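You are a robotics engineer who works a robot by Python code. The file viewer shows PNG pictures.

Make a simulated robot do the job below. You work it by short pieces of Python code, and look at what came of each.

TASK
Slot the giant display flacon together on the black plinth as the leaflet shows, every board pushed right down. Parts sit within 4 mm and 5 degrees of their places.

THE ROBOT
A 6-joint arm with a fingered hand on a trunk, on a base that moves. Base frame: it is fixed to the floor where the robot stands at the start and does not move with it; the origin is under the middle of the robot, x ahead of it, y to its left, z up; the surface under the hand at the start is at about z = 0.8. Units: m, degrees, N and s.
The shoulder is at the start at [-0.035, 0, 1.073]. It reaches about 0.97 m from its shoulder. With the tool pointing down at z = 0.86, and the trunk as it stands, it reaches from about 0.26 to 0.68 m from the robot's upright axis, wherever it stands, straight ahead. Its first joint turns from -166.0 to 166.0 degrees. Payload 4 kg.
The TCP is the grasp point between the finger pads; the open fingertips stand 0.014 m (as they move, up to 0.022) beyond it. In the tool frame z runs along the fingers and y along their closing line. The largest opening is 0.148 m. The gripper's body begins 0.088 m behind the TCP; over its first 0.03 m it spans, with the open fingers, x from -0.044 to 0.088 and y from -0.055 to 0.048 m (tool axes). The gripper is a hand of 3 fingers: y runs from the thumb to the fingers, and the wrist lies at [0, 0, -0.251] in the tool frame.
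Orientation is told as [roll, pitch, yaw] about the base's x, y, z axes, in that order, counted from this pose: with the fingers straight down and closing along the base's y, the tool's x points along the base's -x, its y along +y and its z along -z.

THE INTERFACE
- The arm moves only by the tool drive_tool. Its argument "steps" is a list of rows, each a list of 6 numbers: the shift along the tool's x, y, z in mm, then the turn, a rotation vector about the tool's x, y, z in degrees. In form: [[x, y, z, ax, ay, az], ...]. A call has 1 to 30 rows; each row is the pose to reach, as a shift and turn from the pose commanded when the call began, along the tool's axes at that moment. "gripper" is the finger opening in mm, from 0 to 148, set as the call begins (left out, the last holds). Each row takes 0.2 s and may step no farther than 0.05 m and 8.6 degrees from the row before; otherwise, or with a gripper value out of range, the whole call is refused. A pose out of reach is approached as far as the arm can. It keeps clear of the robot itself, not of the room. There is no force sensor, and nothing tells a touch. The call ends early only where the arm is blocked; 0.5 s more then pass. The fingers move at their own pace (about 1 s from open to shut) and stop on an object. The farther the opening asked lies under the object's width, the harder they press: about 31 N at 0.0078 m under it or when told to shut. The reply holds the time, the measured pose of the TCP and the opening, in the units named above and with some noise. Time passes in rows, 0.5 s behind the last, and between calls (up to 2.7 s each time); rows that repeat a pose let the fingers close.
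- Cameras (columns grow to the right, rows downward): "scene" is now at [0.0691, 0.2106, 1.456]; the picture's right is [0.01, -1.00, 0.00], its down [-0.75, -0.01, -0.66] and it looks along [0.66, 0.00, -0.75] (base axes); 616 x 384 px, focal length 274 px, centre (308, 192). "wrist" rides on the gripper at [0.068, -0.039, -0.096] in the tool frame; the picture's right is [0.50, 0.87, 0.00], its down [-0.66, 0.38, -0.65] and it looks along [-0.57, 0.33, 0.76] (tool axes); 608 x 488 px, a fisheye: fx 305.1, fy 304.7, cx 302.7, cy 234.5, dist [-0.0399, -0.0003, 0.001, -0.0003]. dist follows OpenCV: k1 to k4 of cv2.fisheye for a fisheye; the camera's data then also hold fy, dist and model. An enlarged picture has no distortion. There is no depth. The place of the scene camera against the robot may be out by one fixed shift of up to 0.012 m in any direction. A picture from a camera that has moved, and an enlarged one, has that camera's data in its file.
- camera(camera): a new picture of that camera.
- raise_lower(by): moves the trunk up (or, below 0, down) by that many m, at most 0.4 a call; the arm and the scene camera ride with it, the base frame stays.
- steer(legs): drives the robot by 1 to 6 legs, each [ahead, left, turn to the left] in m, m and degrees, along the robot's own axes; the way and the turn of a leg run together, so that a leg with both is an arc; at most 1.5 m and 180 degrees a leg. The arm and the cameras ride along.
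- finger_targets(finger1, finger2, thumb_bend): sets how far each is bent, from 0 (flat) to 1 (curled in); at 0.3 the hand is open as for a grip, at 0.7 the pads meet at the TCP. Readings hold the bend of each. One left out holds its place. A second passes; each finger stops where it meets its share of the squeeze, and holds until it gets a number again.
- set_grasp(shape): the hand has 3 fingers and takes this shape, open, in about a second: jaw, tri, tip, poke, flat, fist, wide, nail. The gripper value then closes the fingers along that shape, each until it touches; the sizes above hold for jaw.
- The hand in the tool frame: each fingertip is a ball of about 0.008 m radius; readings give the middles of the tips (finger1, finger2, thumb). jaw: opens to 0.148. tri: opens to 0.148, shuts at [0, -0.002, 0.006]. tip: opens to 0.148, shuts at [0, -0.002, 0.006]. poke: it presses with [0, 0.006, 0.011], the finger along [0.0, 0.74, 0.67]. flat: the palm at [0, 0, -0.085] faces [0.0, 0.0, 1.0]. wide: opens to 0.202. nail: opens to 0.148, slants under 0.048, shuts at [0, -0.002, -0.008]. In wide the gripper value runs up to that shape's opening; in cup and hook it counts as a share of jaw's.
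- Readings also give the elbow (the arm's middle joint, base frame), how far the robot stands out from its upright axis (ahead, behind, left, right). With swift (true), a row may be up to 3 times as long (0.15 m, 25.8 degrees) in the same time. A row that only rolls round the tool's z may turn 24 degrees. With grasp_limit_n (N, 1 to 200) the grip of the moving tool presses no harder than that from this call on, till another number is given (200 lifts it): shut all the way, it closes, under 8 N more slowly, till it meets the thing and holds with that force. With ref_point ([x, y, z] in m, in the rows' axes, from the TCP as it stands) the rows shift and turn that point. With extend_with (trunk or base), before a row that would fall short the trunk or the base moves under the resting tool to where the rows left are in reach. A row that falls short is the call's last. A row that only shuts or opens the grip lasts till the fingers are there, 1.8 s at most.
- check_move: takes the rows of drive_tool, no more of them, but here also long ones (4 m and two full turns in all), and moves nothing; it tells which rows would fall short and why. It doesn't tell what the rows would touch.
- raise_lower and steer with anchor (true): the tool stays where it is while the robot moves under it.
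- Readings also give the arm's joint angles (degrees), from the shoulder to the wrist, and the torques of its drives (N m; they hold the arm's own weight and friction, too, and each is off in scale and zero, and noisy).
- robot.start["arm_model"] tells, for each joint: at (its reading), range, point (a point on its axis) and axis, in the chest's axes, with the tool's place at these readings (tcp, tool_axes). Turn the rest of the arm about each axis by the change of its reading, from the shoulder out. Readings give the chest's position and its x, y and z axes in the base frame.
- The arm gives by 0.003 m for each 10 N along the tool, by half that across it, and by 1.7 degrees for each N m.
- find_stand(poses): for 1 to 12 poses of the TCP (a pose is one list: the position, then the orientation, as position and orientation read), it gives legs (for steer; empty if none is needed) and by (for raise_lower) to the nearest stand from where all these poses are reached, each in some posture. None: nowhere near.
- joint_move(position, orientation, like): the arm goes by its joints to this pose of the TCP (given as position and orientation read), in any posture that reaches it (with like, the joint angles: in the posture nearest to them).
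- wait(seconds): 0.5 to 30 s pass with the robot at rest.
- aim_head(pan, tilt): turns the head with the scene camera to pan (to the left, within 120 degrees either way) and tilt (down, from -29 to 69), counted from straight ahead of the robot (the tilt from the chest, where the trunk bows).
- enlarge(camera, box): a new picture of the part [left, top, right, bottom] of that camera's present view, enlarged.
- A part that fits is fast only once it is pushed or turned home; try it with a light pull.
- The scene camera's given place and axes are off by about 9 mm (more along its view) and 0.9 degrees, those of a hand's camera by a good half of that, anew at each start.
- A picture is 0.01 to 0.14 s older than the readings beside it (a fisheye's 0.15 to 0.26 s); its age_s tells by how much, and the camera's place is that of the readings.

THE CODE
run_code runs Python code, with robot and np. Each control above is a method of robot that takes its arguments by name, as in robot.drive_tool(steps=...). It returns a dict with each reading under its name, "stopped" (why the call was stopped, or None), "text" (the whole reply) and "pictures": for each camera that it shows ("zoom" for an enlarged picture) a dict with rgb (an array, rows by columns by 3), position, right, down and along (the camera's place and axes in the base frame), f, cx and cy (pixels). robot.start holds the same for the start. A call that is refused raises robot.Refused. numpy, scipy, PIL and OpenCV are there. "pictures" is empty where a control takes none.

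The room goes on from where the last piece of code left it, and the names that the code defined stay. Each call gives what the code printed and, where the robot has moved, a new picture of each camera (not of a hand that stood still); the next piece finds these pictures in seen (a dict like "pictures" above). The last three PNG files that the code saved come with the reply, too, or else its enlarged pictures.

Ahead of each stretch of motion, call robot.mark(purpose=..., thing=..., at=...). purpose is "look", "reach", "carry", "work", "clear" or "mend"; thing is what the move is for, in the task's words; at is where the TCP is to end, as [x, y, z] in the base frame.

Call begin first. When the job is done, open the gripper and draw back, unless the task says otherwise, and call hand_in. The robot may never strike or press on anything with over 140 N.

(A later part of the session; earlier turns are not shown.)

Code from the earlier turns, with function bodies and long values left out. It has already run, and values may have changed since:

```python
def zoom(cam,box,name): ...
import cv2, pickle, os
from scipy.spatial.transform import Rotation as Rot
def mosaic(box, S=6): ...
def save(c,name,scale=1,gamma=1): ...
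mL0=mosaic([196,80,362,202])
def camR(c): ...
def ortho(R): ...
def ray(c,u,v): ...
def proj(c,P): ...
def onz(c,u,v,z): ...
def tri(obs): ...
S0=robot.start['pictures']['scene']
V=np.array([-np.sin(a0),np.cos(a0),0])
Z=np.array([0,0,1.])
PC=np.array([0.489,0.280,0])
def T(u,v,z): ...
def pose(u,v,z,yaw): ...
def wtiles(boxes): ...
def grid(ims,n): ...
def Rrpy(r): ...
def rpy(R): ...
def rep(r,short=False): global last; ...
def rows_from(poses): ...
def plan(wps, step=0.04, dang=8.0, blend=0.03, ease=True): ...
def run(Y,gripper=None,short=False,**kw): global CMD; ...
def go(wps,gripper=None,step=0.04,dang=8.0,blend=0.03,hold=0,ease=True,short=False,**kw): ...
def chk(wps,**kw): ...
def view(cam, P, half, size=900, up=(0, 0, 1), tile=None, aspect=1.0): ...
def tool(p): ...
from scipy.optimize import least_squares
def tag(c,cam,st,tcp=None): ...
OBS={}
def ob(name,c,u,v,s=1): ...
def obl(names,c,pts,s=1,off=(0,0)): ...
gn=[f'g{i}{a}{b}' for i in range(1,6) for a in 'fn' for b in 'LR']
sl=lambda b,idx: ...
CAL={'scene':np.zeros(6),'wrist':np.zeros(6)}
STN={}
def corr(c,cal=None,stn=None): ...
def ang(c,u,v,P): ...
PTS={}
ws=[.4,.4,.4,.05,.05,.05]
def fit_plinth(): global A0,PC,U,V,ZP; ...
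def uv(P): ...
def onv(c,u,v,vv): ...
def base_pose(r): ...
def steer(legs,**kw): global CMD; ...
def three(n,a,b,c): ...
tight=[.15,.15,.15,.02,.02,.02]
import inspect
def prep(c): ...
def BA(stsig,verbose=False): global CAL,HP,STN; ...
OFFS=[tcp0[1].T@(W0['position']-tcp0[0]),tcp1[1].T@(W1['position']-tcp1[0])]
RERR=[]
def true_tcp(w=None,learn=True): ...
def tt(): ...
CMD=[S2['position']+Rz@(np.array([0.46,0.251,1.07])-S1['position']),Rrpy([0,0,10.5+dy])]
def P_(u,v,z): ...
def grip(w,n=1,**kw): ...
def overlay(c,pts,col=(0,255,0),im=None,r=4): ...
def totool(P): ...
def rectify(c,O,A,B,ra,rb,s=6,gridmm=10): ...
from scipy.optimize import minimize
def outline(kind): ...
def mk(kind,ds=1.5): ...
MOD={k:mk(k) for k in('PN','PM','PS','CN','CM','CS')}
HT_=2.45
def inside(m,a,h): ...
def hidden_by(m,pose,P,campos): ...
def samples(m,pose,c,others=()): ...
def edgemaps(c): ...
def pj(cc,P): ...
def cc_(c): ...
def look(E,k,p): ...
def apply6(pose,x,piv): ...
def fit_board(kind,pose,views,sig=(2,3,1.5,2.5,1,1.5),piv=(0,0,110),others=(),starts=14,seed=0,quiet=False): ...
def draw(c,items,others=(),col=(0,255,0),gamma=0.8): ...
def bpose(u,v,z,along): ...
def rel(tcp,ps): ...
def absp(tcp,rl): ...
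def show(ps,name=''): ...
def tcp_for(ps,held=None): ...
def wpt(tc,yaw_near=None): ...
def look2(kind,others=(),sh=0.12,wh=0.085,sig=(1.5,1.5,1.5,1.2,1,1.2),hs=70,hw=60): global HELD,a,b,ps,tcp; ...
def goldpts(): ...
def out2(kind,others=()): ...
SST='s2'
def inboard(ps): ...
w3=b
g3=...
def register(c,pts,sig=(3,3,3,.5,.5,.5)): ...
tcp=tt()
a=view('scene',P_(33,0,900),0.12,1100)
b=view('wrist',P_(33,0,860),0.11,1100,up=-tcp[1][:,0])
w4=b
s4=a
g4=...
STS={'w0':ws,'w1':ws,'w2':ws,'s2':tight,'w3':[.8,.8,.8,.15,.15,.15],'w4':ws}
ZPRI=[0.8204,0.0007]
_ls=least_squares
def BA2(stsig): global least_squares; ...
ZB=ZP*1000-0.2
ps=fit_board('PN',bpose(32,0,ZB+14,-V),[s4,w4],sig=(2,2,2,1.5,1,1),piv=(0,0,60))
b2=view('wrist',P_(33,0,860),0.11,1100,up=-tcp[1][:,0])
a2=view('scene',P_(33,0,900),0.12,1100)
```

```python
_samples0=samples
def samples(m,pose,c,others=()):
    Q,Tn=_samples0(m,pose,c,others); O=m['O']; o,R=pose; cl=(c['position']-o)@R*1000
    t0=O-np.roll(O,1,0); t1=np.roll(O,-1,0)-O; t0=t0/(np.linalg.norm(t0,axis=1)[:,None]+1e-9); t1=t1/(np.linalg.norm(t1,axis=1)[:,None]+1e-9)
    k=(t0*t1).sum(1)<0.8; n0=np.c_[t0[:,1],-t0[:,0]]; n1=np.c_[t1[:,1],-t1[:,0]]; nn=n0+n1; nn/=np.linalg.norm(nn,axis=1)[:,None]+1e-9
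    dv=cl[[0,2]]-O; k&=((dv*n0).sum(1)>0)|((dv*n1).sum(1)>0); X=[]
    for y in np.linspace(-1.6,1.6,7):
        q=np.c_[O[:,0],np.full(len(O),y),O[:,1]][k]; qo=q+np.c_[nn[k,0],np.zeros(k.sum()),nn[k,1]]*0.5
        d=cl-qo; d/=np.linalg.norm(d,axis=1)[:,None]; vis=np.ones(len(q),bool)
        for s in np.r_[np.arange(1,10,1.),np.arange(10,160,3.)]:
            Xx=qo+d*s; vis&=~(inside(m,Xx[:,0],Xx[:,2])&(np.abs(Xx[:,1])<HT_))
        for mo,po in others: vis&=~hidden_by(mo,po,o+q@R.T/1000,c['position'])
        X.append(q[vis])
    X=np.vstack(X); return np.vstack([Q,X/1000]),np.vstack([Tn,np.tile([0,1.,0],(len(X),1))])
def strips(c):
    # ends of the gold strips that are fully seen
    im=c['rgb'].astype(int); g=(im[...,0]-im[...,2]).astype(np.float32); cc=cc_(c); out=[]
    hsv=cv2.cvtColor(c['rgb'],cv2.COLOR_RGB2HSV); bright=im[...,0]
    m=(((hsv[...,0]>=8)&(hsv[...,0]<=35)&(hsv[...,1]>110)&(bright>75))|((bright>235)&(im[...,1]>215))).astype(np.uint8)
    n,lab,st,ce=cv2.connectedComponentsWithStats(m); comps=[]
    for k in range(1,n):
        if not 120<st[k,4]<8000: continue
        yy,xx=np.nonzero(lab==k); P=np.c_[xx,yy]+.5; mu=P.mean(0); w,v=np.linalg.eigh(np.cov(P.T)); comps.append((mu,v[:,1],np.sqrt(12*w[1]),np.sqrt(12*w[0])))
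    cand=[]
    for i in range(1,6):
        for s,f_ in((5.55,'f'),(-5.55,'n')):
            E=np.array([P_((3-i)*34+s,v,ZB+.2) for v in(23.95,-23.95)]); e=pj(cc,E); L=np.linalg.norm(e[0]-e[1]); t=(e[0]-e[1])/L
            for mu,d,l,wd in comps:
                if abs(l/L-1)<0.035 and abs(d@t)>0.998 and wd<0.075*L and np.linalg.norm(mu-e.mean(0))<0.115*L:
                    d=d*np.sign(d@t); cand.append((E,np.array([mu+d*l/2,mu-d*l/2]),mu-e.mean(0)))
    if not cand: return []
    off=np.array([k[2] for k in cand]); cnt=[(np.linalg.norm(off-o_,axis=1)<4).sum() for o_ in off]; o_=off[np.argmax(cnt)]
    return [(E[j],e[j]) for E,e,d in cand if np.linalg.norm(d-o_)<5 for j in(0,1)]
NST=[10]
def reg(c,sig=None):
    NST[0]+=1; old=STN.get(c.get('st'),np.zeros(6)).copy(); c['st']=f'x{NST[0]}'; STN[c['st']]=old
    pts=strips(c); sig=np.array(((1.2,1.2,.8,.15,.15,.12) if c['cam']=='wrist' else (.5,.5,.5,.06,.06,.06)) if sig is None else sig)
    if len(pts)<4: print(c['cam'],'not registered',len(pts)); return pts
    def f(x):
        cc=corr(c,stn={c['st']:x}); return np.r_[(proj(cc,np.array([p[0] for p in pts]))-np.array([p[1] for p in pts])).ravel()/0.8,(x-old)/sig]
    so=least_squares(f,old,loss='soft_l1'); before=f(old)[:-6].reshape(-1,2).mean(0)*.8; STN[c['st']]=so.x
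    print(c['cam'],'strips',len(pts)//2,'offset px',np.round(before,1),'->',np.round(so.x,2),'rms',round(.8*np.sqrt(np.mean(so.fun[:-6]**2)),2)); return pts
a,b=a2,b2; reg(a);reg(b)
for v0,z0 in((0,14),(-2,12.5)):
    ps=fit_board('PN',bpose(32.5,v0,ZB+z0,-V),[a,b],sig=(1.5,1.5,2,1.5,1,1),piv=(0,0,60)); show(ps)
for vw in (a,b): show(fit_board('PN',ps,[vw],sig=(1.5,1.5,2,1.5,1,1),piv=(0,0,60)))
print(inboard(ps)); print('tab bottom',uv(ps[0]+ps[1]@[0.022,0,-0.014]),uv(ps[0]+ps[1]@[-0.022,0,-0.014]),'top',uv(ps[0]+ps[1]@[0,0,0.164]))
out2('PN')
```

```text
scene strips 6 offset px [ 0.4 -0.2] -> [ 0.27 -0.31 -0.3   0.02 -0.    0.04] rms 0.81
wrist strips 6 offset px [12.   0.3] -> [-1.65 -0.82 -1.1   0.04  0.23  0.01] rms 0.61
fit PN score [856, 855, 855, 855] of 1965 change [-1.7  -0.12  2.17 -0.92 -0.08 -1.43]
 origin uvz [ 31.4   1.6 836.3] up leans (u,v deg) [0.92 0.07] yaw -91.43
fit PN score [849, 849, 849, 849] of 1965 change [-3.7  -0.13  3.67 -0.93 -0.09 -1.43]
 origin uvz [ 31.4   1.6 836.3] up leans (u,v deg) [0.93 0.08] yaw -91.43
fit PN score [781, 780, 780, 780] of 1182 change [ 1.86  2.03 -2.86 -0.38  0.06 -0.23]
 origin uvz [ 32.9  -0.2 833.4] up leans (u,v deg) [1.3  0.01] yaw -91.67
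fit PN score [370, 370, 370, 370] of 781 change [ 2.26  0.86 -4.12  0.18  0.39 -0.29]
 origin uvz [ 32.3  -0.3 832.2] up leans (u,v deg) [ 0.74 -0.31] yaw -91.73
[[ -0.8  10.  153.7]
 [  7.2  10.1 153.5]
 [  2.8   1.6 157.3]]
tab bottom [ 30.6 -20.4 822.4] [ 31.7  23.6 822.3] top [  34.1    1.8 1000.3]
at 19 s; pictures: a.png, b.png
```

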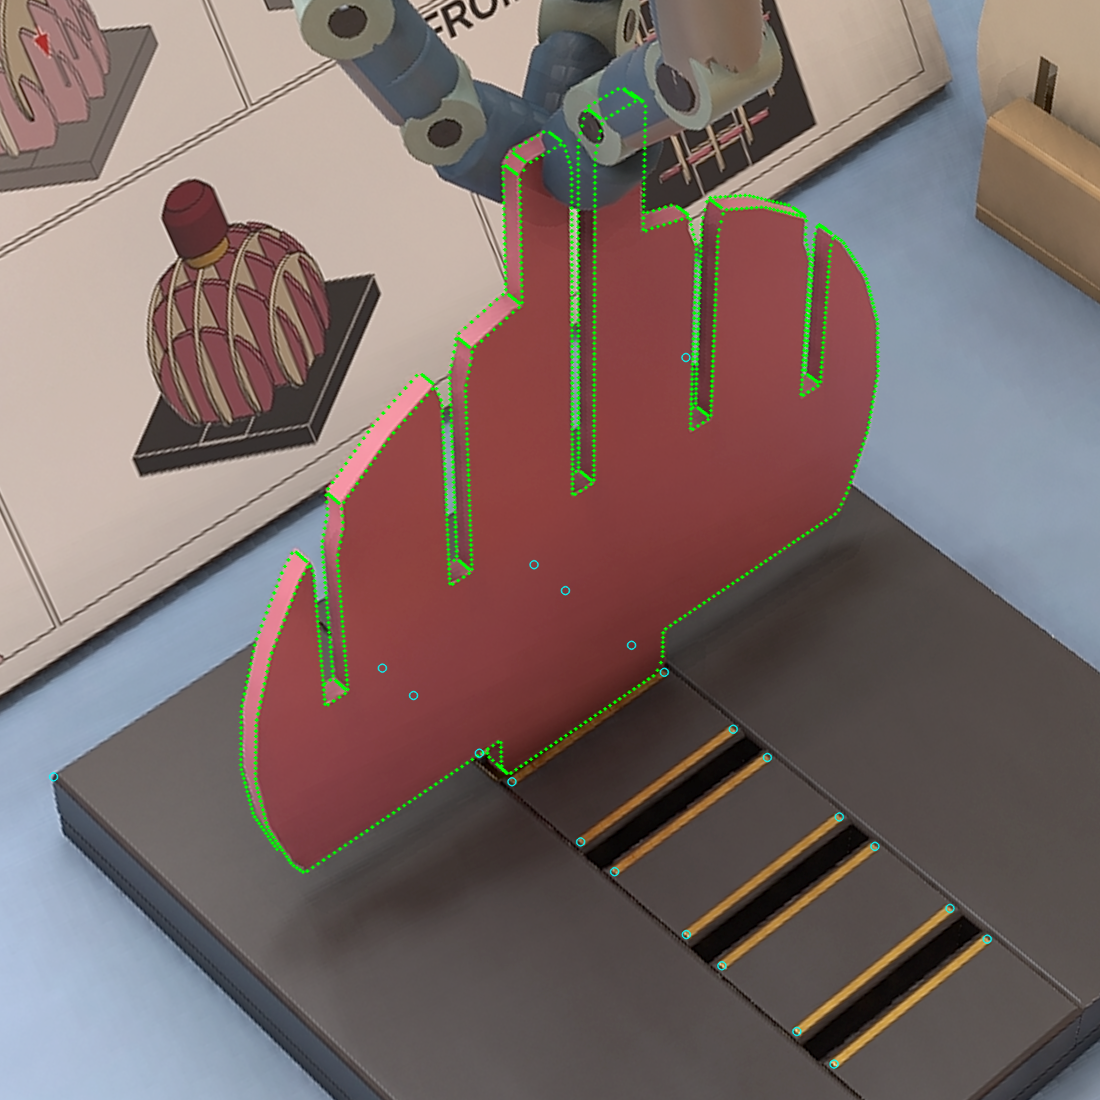

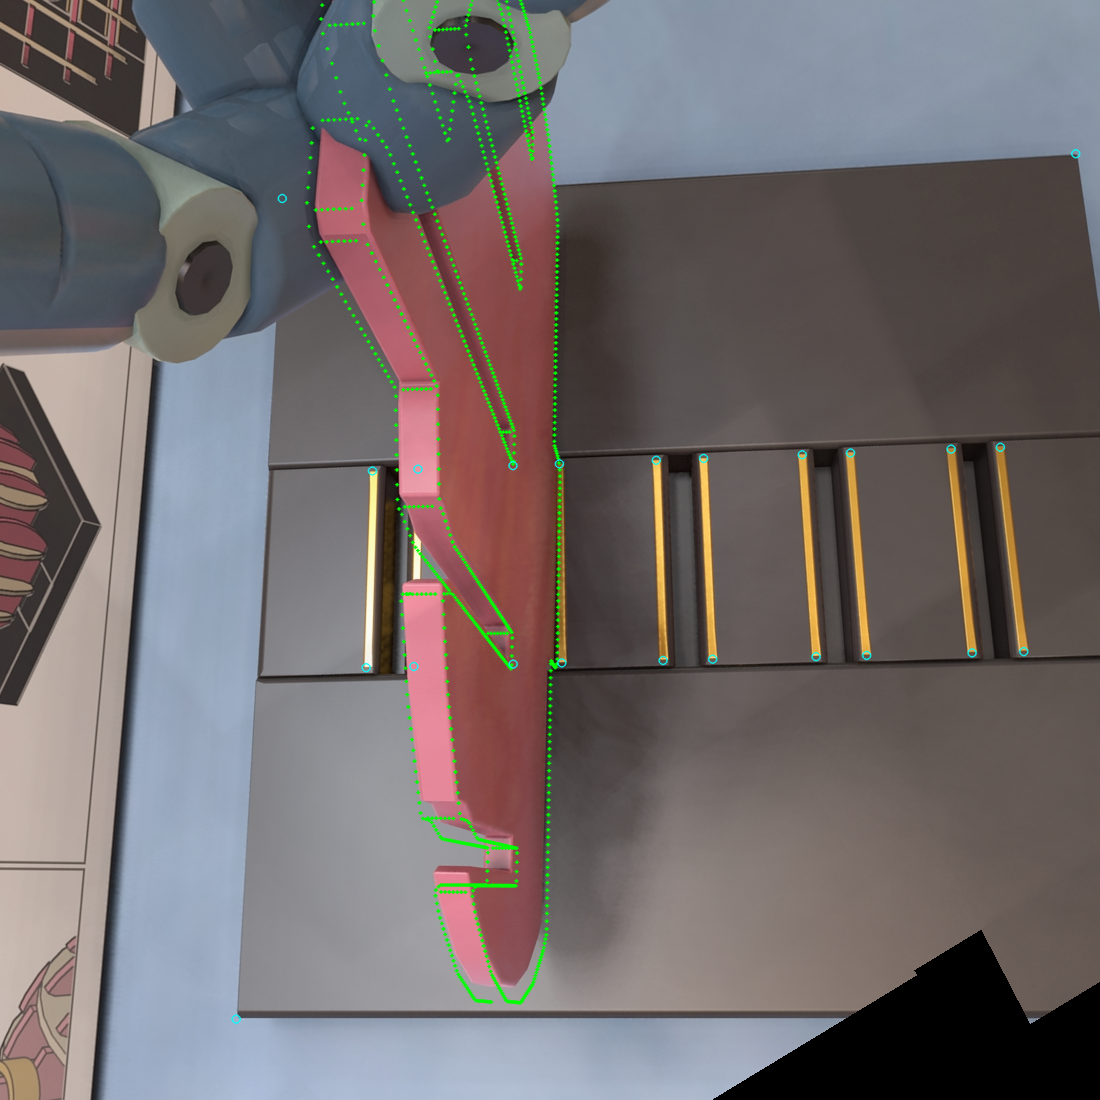

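```python
def fit_board(kind,pose,views,sig=(2,3,1.5,2.5,1,1.5),piv=(0,0,110),others=(),starts=8,seed=0,quiet=False,extra=()):
    m=MOD[kind]; sig=np.array(sig,float); cs=[cc_(c) for c in views]; Es=[edgemaps(c) for c in views]; rng=np.random.default_rng(seed)
    def setup(ps):
        D=[]
        for c in cs:
            Q,Tn=samples(m,ps,c,others); P=ps[0]+Q@ps[1].T; p=pj(c,P); d=pj(c,P+Tn@ps[1].T*1e-3)-p
            k=np.round((np.arctan2(d[:,1],d[:,0])+np.pi/2)/(np.pi/18)).astype(int)%18
            w=np.minimum(1,np.linalg.norm(d,axis=1)/np.percentile(np.linalg.norm(d,axis=1),70)); D.append((Q,k,w))
        return D
    def cost(z,D,sg,use=None):
        ps=apply6(pose,z*sig,piv); s=0
        for i,(c,E,(Q,k,w)) in enumerate(zip(cs,Es,D)):
            if use is None or i==use: s+=(w*np.minimum(look(E[sg],k,pj(c,ps[0]+Q@ps[1].T)),1.0)).sum()
        return -s+1.0*(z@z)
    def opt(z,D,sg,use=None,it=25): return minimize(cost,z,args=(D,sg,use),method='BFGS',options=dict(eps=0.005,maxiter=it)).x
    D=setup(pose); Zs=np.vstack([np.zeros(6),rng.normal(size=(2500,6))]); sc=[cost(z,D,4) for z in Zs]; cand=[]
    for j,z in enumerate(np.vstack([Zs[:1],Zs[np.argsort(sc)[:starts]]])):
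        cand.append(opt(z,D,4))
        if j<3: cand.append(opt(opt(z,D,9),D,4))
    cand.sort(key=lambda z:cost(z,D,4)); z=cand[0]; D=setup(apply6(pose,z*sig,piv)); c2=cand[:4]
    if len(cs)>1:
        for i in range(len(cs)):
            for z0 in (z,np.zeros(6)):
                zi=opt(opt(z0,D,4,i),D,1.5,i); c2+=[zi,opt(zi,D,4)]
        c2.append((c2[4]+c2[8])/2)
    best=sorted([(cost(z,D,1.5),tuple(z)) for z in [opt(z,D,1.5,it=40) for z in c2]]); z=np.array(best[0][1]); ps=apply6(pose,z*sig,piv)
    if not quiet: print('fit',kind,'score',[round(-b_[0]) for b_ in best[:5]],'each',[round(-cost(z,D,1.5,i)+z@z) for i in range(len(cs))],'of',[round(d[2].sum()) for d in D],'change',np.round(z*sig,2))
    return ps
TABW=25;TABC=(1.5,3); MOD={k:mk(k) for k in('PN','PM','PS','CN','CM','CS')}
ps=fit_board('PN',bpose(32.5,0,ZB+13,-V),[a,b],sig=(1.5,1.5,2,1.5,1,1),piv=(0,0,60)); show(ps)
robot.mark(purpose='mend',thing='pink neck board',at=list(map(float,P_(41,-0.5,997))))
Y=np.array([np.r_[P_(43.5,0,992),-3.3,-0.18,-79.4],np.r_[P_(42.3,-0.3,995),-3.1,-0.18,-78.9],np.r_[P_(41.3,-0.5,997),-2.8,-0.18,-78.3],np.r_[P_(41,-0.5,997.3),-2.7,-0.18,-78.1],np.r_[P_(41,-0.5,997.3),-2.7,-0.18,-78.1]])
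r=run(Y); tcp=tt()
def two(P,Pw=None,sh=0.12,wh=0.11):
    global a,b,tcp
    tcp=true_tcp(learn=False)
    a=view('scene',P,sh,1100); b=view('wrist',P if Pw is None else Pw,wh,1100,up=-tcp[1][:,0]); a['st']=SST; b['st']=None; reg(a);reg(b)
two(P_(33,0,900),P_(33,0,860))
ps=fit_board('PN',ps,[a,b],sig=(1.5,2,3,2,1,1.5),piv=(0,0,60)); show(ps); print(inboard(ps)); out2('PN')
```

```text
fit PN score [886, 885, 885, 885, 852] each [751, 139] of [1182, 783] change [-0.68  0.85  1.62 -1.2  -0.02 -1.59]
 origin uvz [ 32.1   0.7 834.8] up leans (u,v deg) [1.2  0.01] yaw -91.59
t 20.0 stopped None pos [0.5187, 0.2894, 0.999] ori [-2.7, 0.0, -78.1] | cmd [0.5186 0.2896 0.9973] [ -2.7   -0.18 -78.1 ] d(mm) [ 0.1 -0.2  1.7]
  grip 0.0059 bend [0.72, 0.71, 0.67] tips [[0.0034, 0.002, 0.0051], [-0.0046, 0.002, 0.0053], [0.0003, -0.0081, 0.0026]]
  q [5.5, 20.5, 0.0, 87.7, 0.0, 64.7, -17.4] tau [-0.84, -19.06, -0.7, -5.68, 0.02, -0.24, 0.01] base [0.0204, 0.3391, -0.1] chest [-0.0413, 0.341, 1.0786]
true tcp uvz [ 40.9  -1.9 999.5] rpy [ -2.82  -0.01 -78.07] | minus cmd (u,v,z mm) [-0.1 -1.4  2.2] [0.15 0.15 0.03]
scene strips 8 offset px [ 0.4 -0.5] -> [ 0.46 -0.55 -0.53  0.03 -0.01  0.04] rms 0.9
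wrist strips 8 offset px [-3.2  3.6] -> [ 0.52 -0.12 -2.68  0.07  0.01 -0.  ] rms 0.74
fit PN score [869, 869, 869, 869, 869] each [615, 308] of [1020, 759] change [ 2.58 12.03 -0.51  7.38  0.33  1.73]
 origin uvz [ 51.7  -2.  834.4] up leans (u,v deg) [-6.16 -0.22] yaw -89.85
[[ -4.1   8.  160. ]
 [  3.9   8.2 159.8]
 [ -0.8  -1.5 164. ]]
at 20 s; pictures: scene, wrist, a.png, b.png
```

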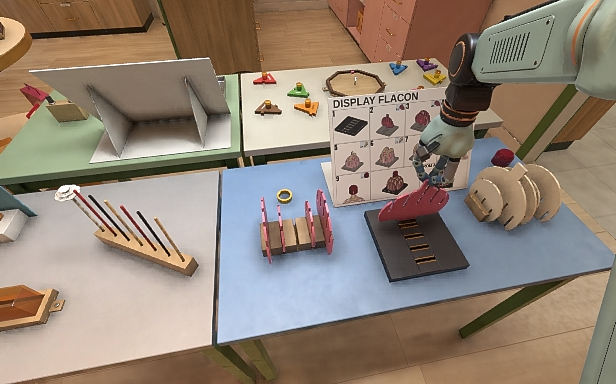

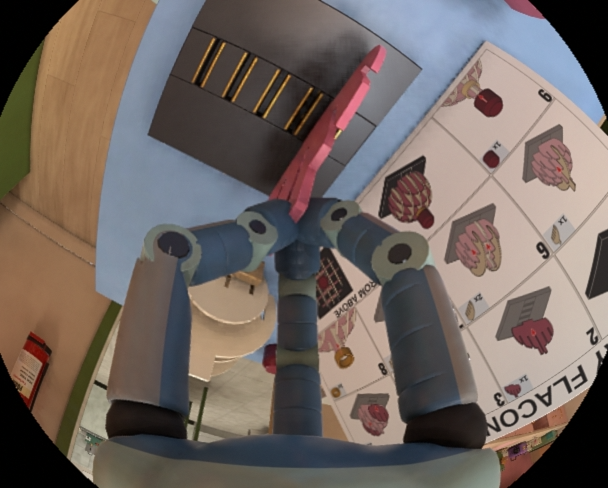

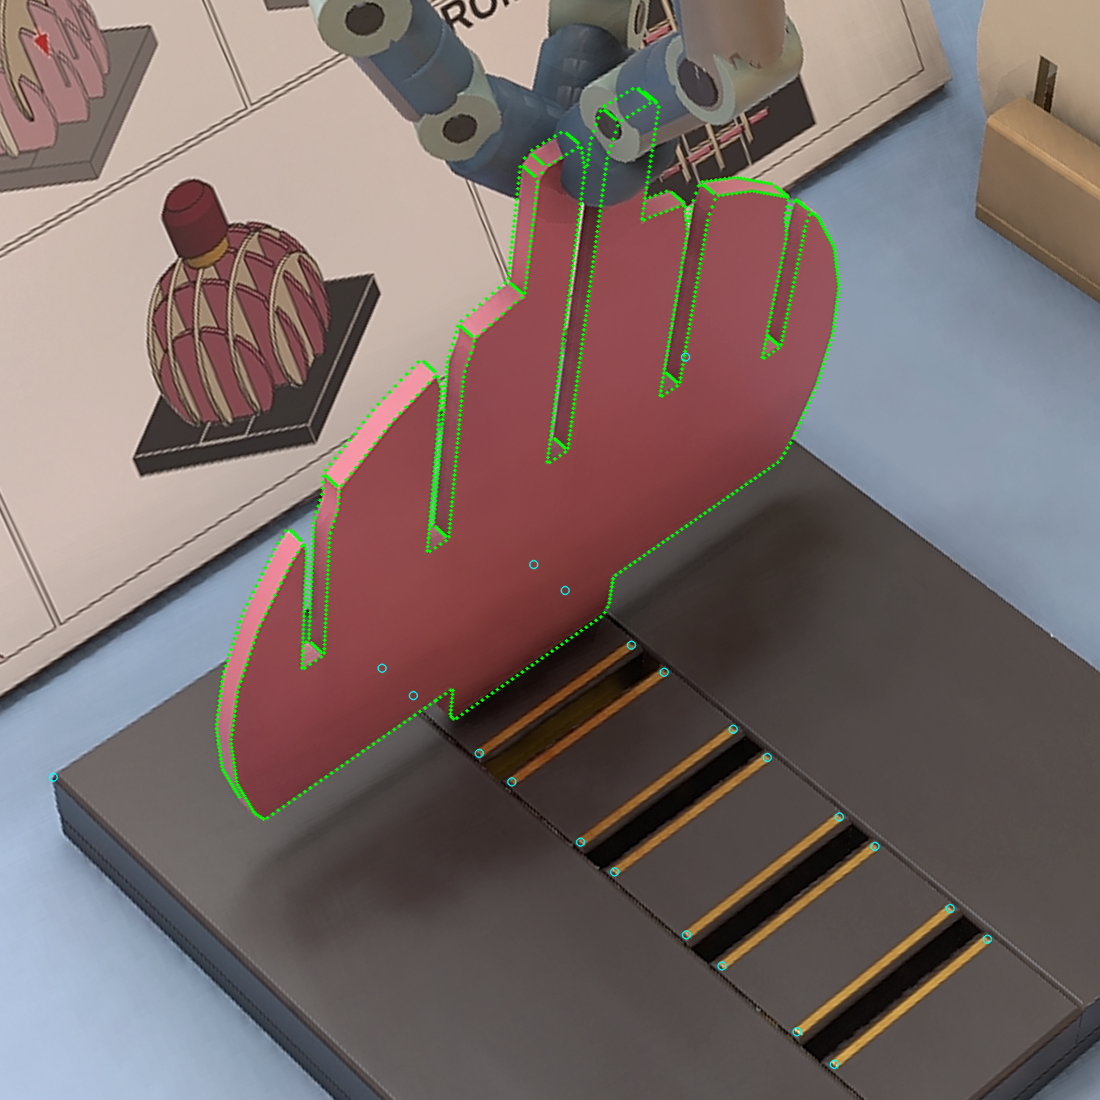

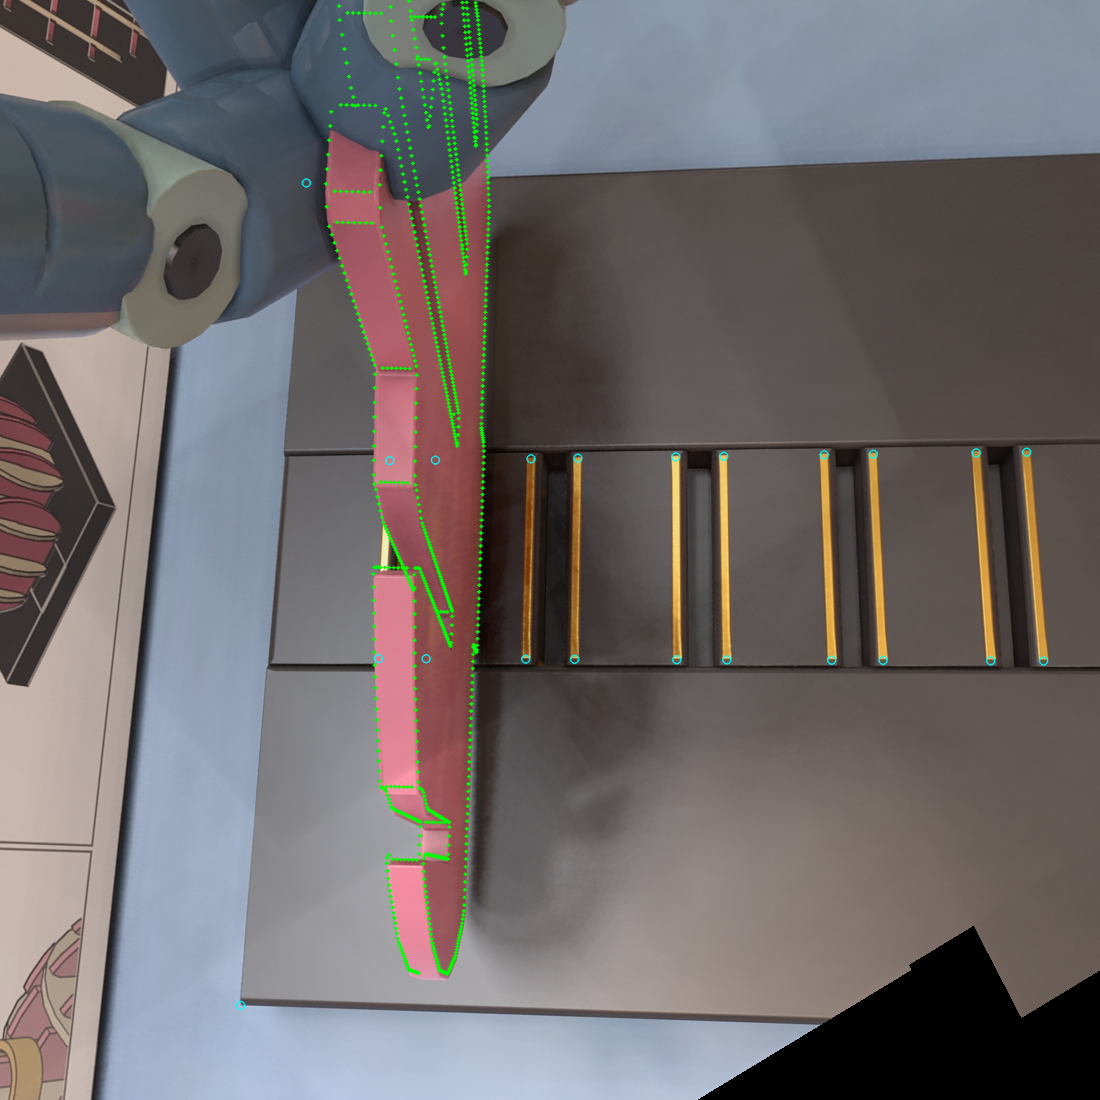

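```python
a5,b5,ps5=a,b,ps
two(P_(33,0,900),P_(33,0,860))
print(np.abs(a['rgb'].astype(int)-a5['rgb']).mean(),np.abs(b['rgb'].astype(int)-b5['rgb']).mean(),a['position'],a5['position'],b['position'],b5['position'])
for vw in ([a],[b]):
    p_=fit_board('PN',ps5,vw,sig=(1.5,1.5,2,1.5,1,1),piv=(0,0,60)); show(p_); print(inboard(p_),'tab',uv(p_[0]+p_[1]@[0,0,-0.014]),'top',uv(p_[0]+p_[1]@[0,0,0.164]))
c=view('scene',tcp[0],0.04,900); d=view('wrist',tcp[0]-0.005*Z,0.03,900,up=-tcp[1][:,0]); e=view('scene',P_(50,0,825),0.04,900)
save(c,'a.png',gamma=0.6);save(e,'b.png',gamma=0.5);save(d,'c.png',gamma=0.6)
```

```text
scene strips 8 offset px [ 0.3 -0.5] -> [ 0.47 -0.55 -0.56  0.03 -0.01  0.04] rms 0.92
wrist strips 8 offset px [-3.2  3.9] -> [ 0.49 -0.08 -2.65  0.08  0.01 -0.  ] rms 0.73
0.5196873278236914 5.724284022038567 [0.0915 0.5505 1.4559] [0.0915 0.5505 1.4559] [0.471  0.3474 1.0974] [0.471  0.3474 1.0974]
fit PN score [684, 684, 683, 683] each [685] of [1017] change [-0.8  -0.68  1.32  0.35 -0.05  0.09]
 origin uvz [ 51.3  -1.3 835.6] up leans (u,v deg) [-6.52 -0.18] yaw -89.77
[[ -3.2   9.3 158.6]
 [  4.8   9.5 158.4]
 [  0.1  -0.2 162.7]] tab [ 52.9  -1.2 821.7] top [ 32.6  -1.8 998.6]
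fit PN score [349, 349, 349, 349] each [350] of [759] change [-1.03 -0.15  0.33 -0.05  0.32  0.02]
 origin uvz [ 51.5  -0.6 834.7] up leans (u,v deg) [-6.11 -0.54] yaw -89.8
[[ -3.6   8.1 159.6]
 [  4.4   8.2 159.5]
 [ -0.4  -1.4 163.7]] tab [ 53.   -0.5 820.7] top [ 34.   -2.2 997.7]
at 20 s; pictures: a.png, b.png, c.png
```

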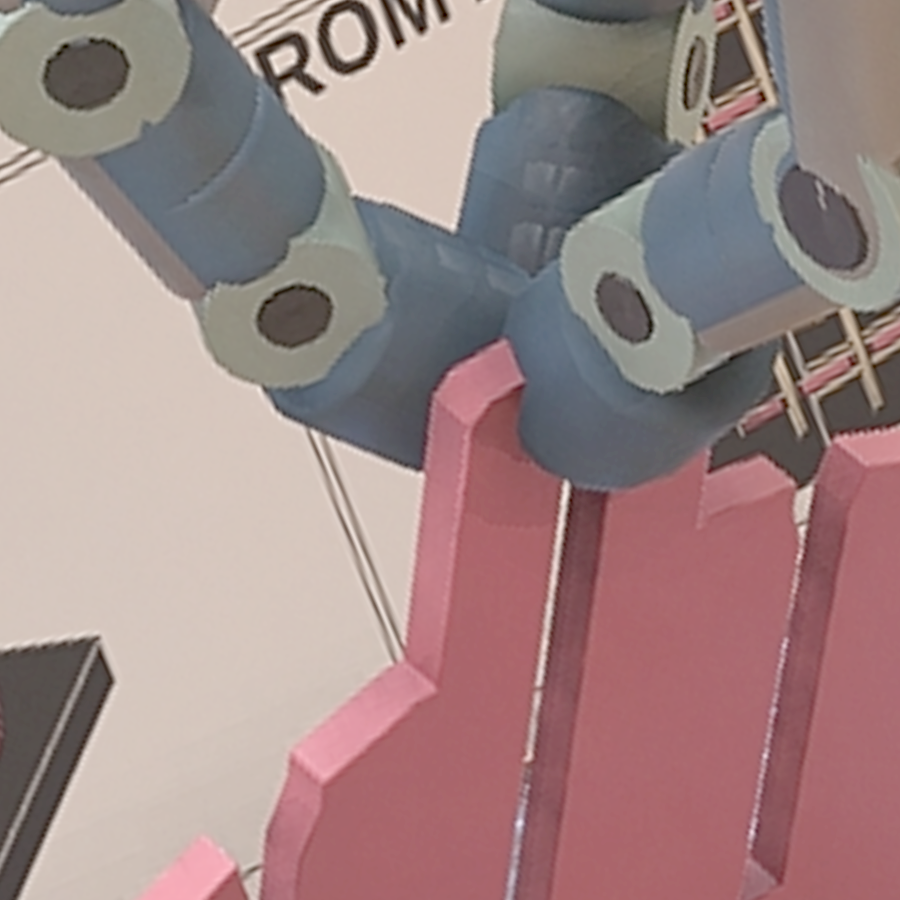

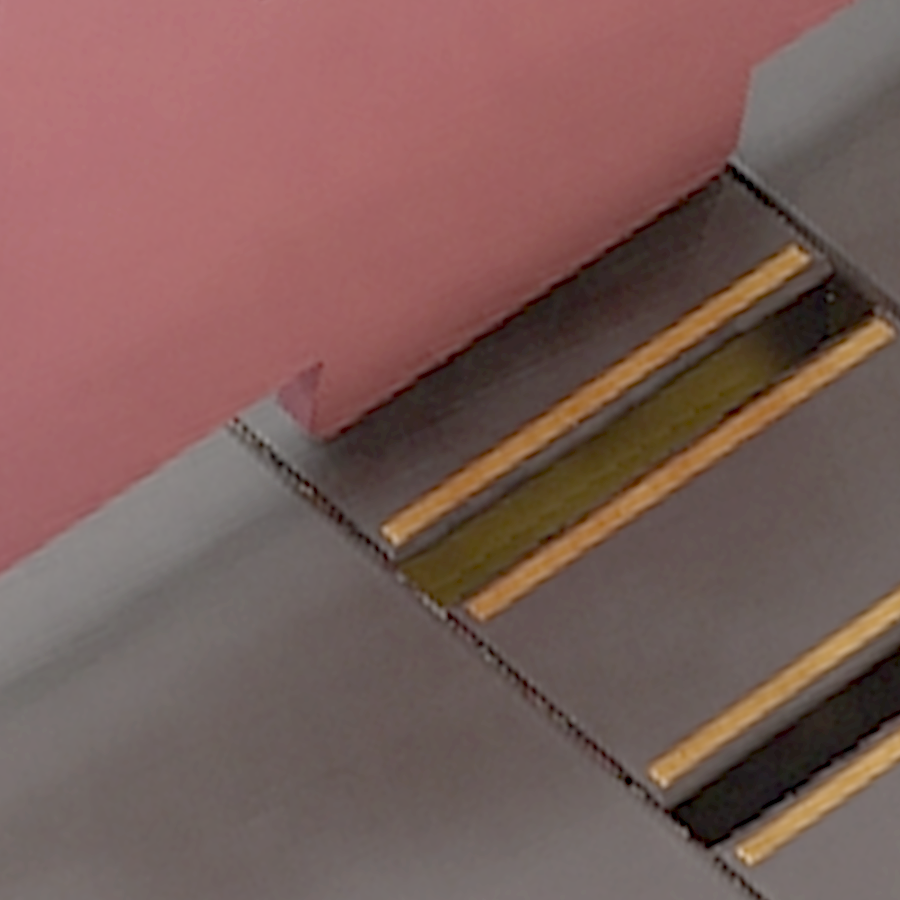

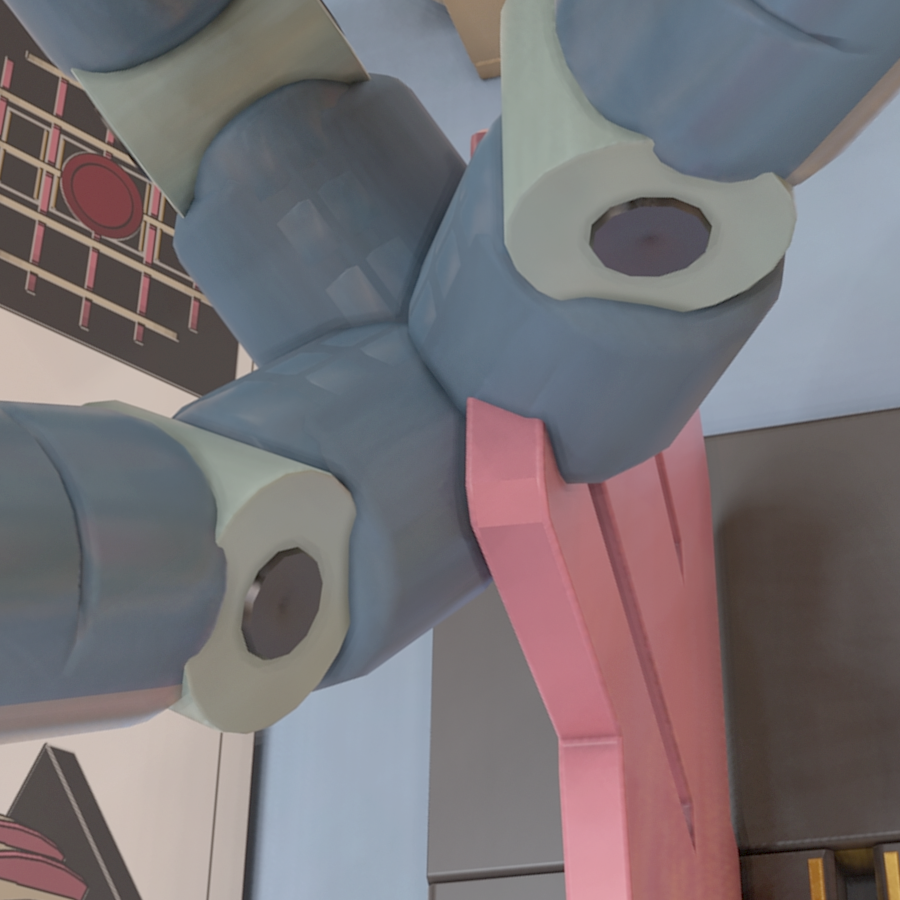

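```python
Sn=tag(robot.camera(camera='scene')['pictures']['scene'],'scene','s2'); tag(S0,'scene','s0')
mL1=tag(mosaic([320,80,422,212]),'scene','s2'); save(mL1,'a.png',1.5)
save(mL0,'b.png',1.2)
print(mL1['rgb'].shape,mL0['rgb'].shape)
```

```text
(792, 612, 3) (732, 996, 3)
at 20 s; pictures: a.png, b.png
```

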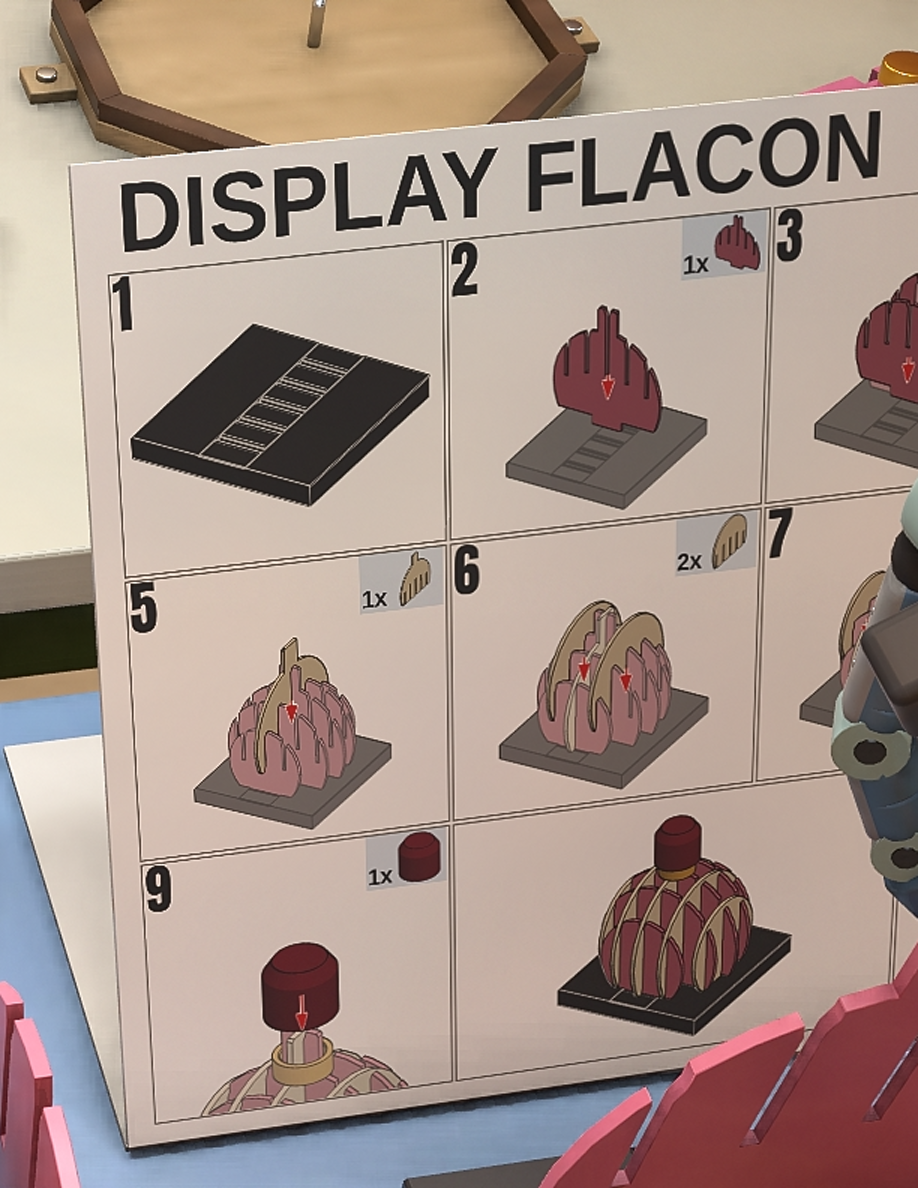

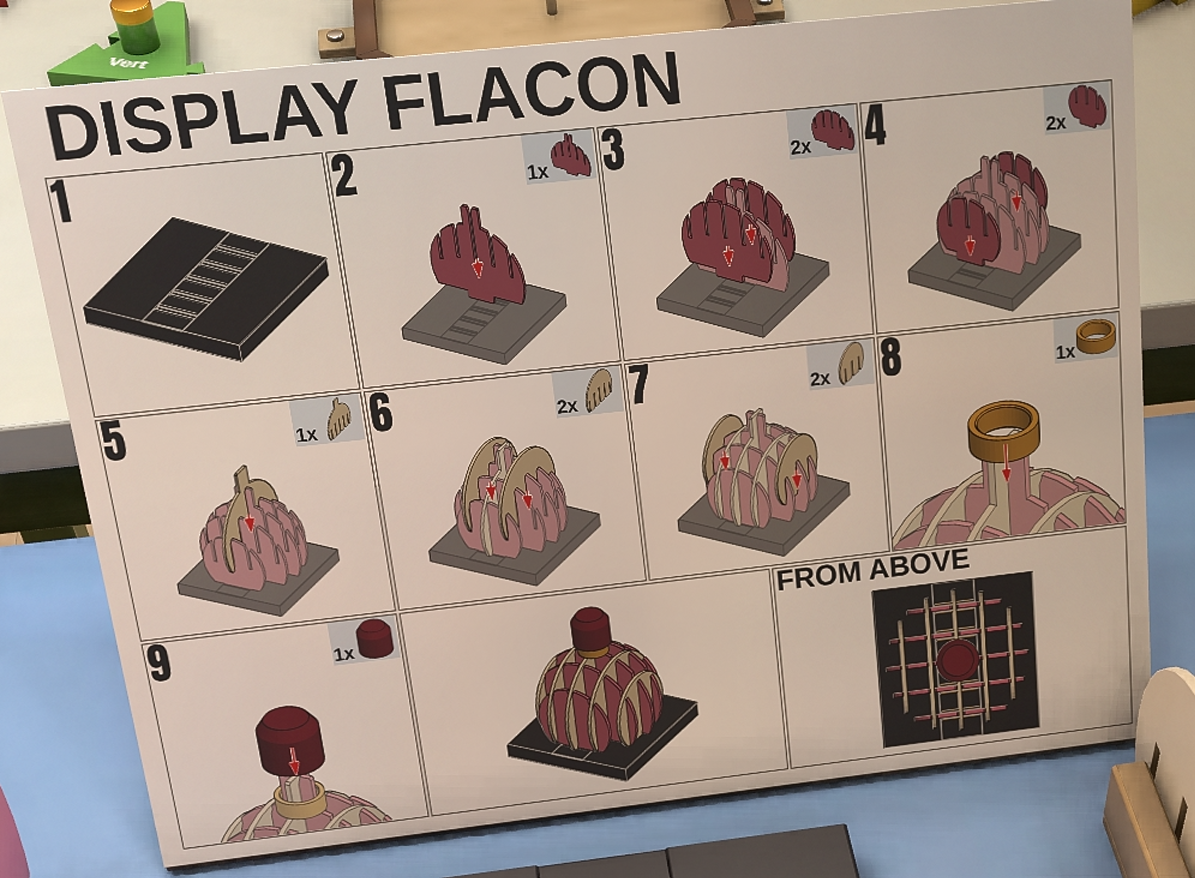

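```python
for n,p1,p0 in [('TL',(69,165),(1,92)),('p1',(108,275),(46,179)),('p9',(156,1123),(183,848)),('BL',(127,1147),(165,866)),('p2',(448,241),(327,152)),('p10',(457,1080),(432,816))]:
    P,e=tri([(corr(mL1),p1[0]/1.5,p1[1]/1.5),(corr(mL0),p0[0]/1.2,p0[1]/1.2)]); print(n,uv(P),round(e[0]*1000,1))
chk([(P_(75,0,995),[-24,0,-79]),(P_(85,0,995),[-24,0,-79])])
```

```text
TL [ 289.8  177.4 1063.3] 0.0
p1 [ 274.1  168.  1036.9] 0.1
p9 [142.  167.8 810.8] 0.0
BL [140.8 177.  802.3] 0.3
p2 [ 274.    66.7 1037.2] 0.1
p10 [142.4  66.7 810.2] 0.1
every row is in reach
fingertips at the last pose, as now bent (base frame): [[0.56, 0.301, 0.991], [0.562, 0.292, 0.991], [0.553, 0.295, 0.998]]
at 20 s; pictures: scene, wrist
```

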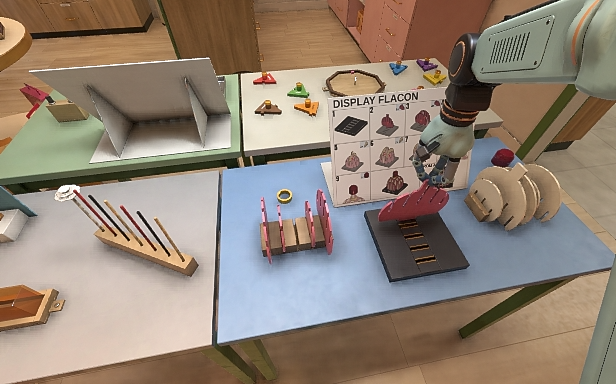

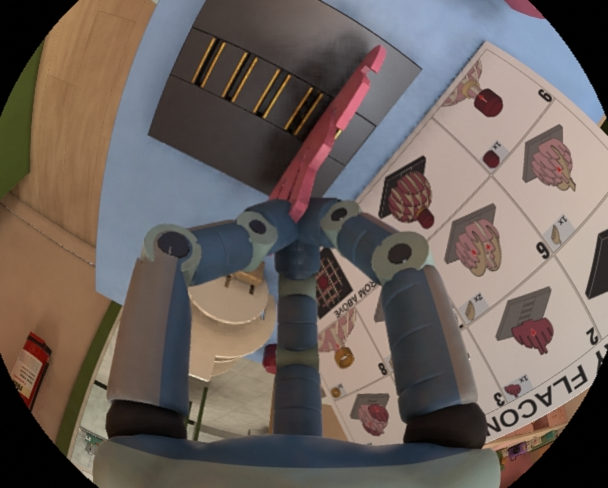

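```python
TIP=np.array([0,-7.3,2.3])/1000
def tipworld(lean,y=-0.5,h=159.5):
    L=np.radians(lean); pu=50.5 if lean<0 else 55.5; yy=y+2.5 if lean<0 else y-2.5
    return pu+yy*np.cos(L)+(h+14)*np.sin(L), 820.2+(h+14)*np.cos(L)-yy*np.sin(L)
def row_tip(u,z,roll,v=-0.5,yaw=-78.3,tip=TIP):
    e=[roll,-0.1,yaw]; return np.r_[P_(u,v,z)-Rrpy(e)@tip,e]
print('now',uv(CMD[0]+CMD[1]@TIP),tipworld(-6.3))
u0,z0=tipworld(-6.3)
Y=[row_tip(u0+0.8,z0-0.5,-2.7),row_tip(u0+0.8,z0-3.1,-2.9)]
for s in np.linspace(0,1,11)[1:]:
    s_=s*s*(3-2*s)*0.5+0.5*s; u_,z_=tipworld(-6.3+15.3*s_); Y.append(row_tip(u_,z_-3.1,-2.9-22*s_))
Y.append(Y[-1]); Y=np.array(Y); print([uv(y[:3]) for y in Y[[0,1,6,-1]]])
robot.mark(purpose='mend',thing='pink neck board',at=list(map(float,Y[-1][:3])))
r=run(Y); tcp=tt()
two(P_(60,0,905),P_(55,0,870))
def leanpose(lean,u=53,v=-1,yaw=0):
    o,R=bpose(u,v,ZB+14,-V); dR=Rot.from_rotvec(V*np.radians(lean)).as_matrix(); pv=P_(u+2.5*np.sign(lean),v,ZB); return pv+dR@(o-pv),dR@R
ps=fit_board('PN',leanpose(9),[a,b],sig=(1.5,2,1.5,2,1,1.5),piv=(0,0,40)); show(ps); print(inboard(ps)); out2('PN')
```

```text
now [ 33.6  -0.7 995.3] (np.float64(33.449018936614), np.float64(992.8716943936557))
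[array([ 41.6,  -0.4, 994.3]), array([ 41.7,  -0.4, 991.7]), array([ 64.2,  -0.4, 991.1]), array([ 87.3,  -0.4, 987.9])]
t 23.1 stopped None pos [0.5636, 0.297, 0.9887] ori [-24.7, 0.1, -78.4] | cmd [0.5641 0.2983 0.9879] [-24.9  -0.1 -78.3] d(mm) [-0.5 -1.3  0.8]
  grip 0.0058 bend [0.72, 0.71, 0.67] tips [[0.0034, 0.002, 0.0051], [-0.0046, 0.002, 0.0053], [0.0003, -0.0081, 0.0026]]
  q [1.9, 46.8, 0.0, 45.0, -5.4, 102.7, -13.7] tau [-0.72, -25.02, -0.66, -5.71, -0.15, 0.24, 0.03] base [0.0204, 0.3391, -0.1] chest [-0.0412, 0.341, 1.0786]
true tcp uvz [ 86.2  -2.2 989.2] rpy [-24.82  -0.05 -78.42] | minus cmd (u,v,z mm) [-1.1 -1.8  1.3] [ 0.07 -0.06 -0.12]
scene strips 5 offset px [ 1.  -0.9] -> [ 0.31 -0.35 -0.29  0.01 -0.01  0.03] rms 1.02
wrist strips 9 offset px [-6.7  6.2] -> [ 0.91  0.46 -2.1   0.18  0.04  0.04] rms 0.64
fit PN score [1060, 1058, 1058, 1058, 1058] each [801, 313] of [1221, 746] change [  0.69 -12.34  -3.99  -5.92  -0.14   0.07]
 origin uvz [ 38.4  -1.8 833.2] up leans (u,v deg) [14.75  0.15] yaw -89.9
[[ -2.6   7.1 157.7]
 [  5.4   7.2 157.5]
 [  0.6  -2.3 161.9]]
at 23 s; pictures: scene, wrist, a.png, b.png
```

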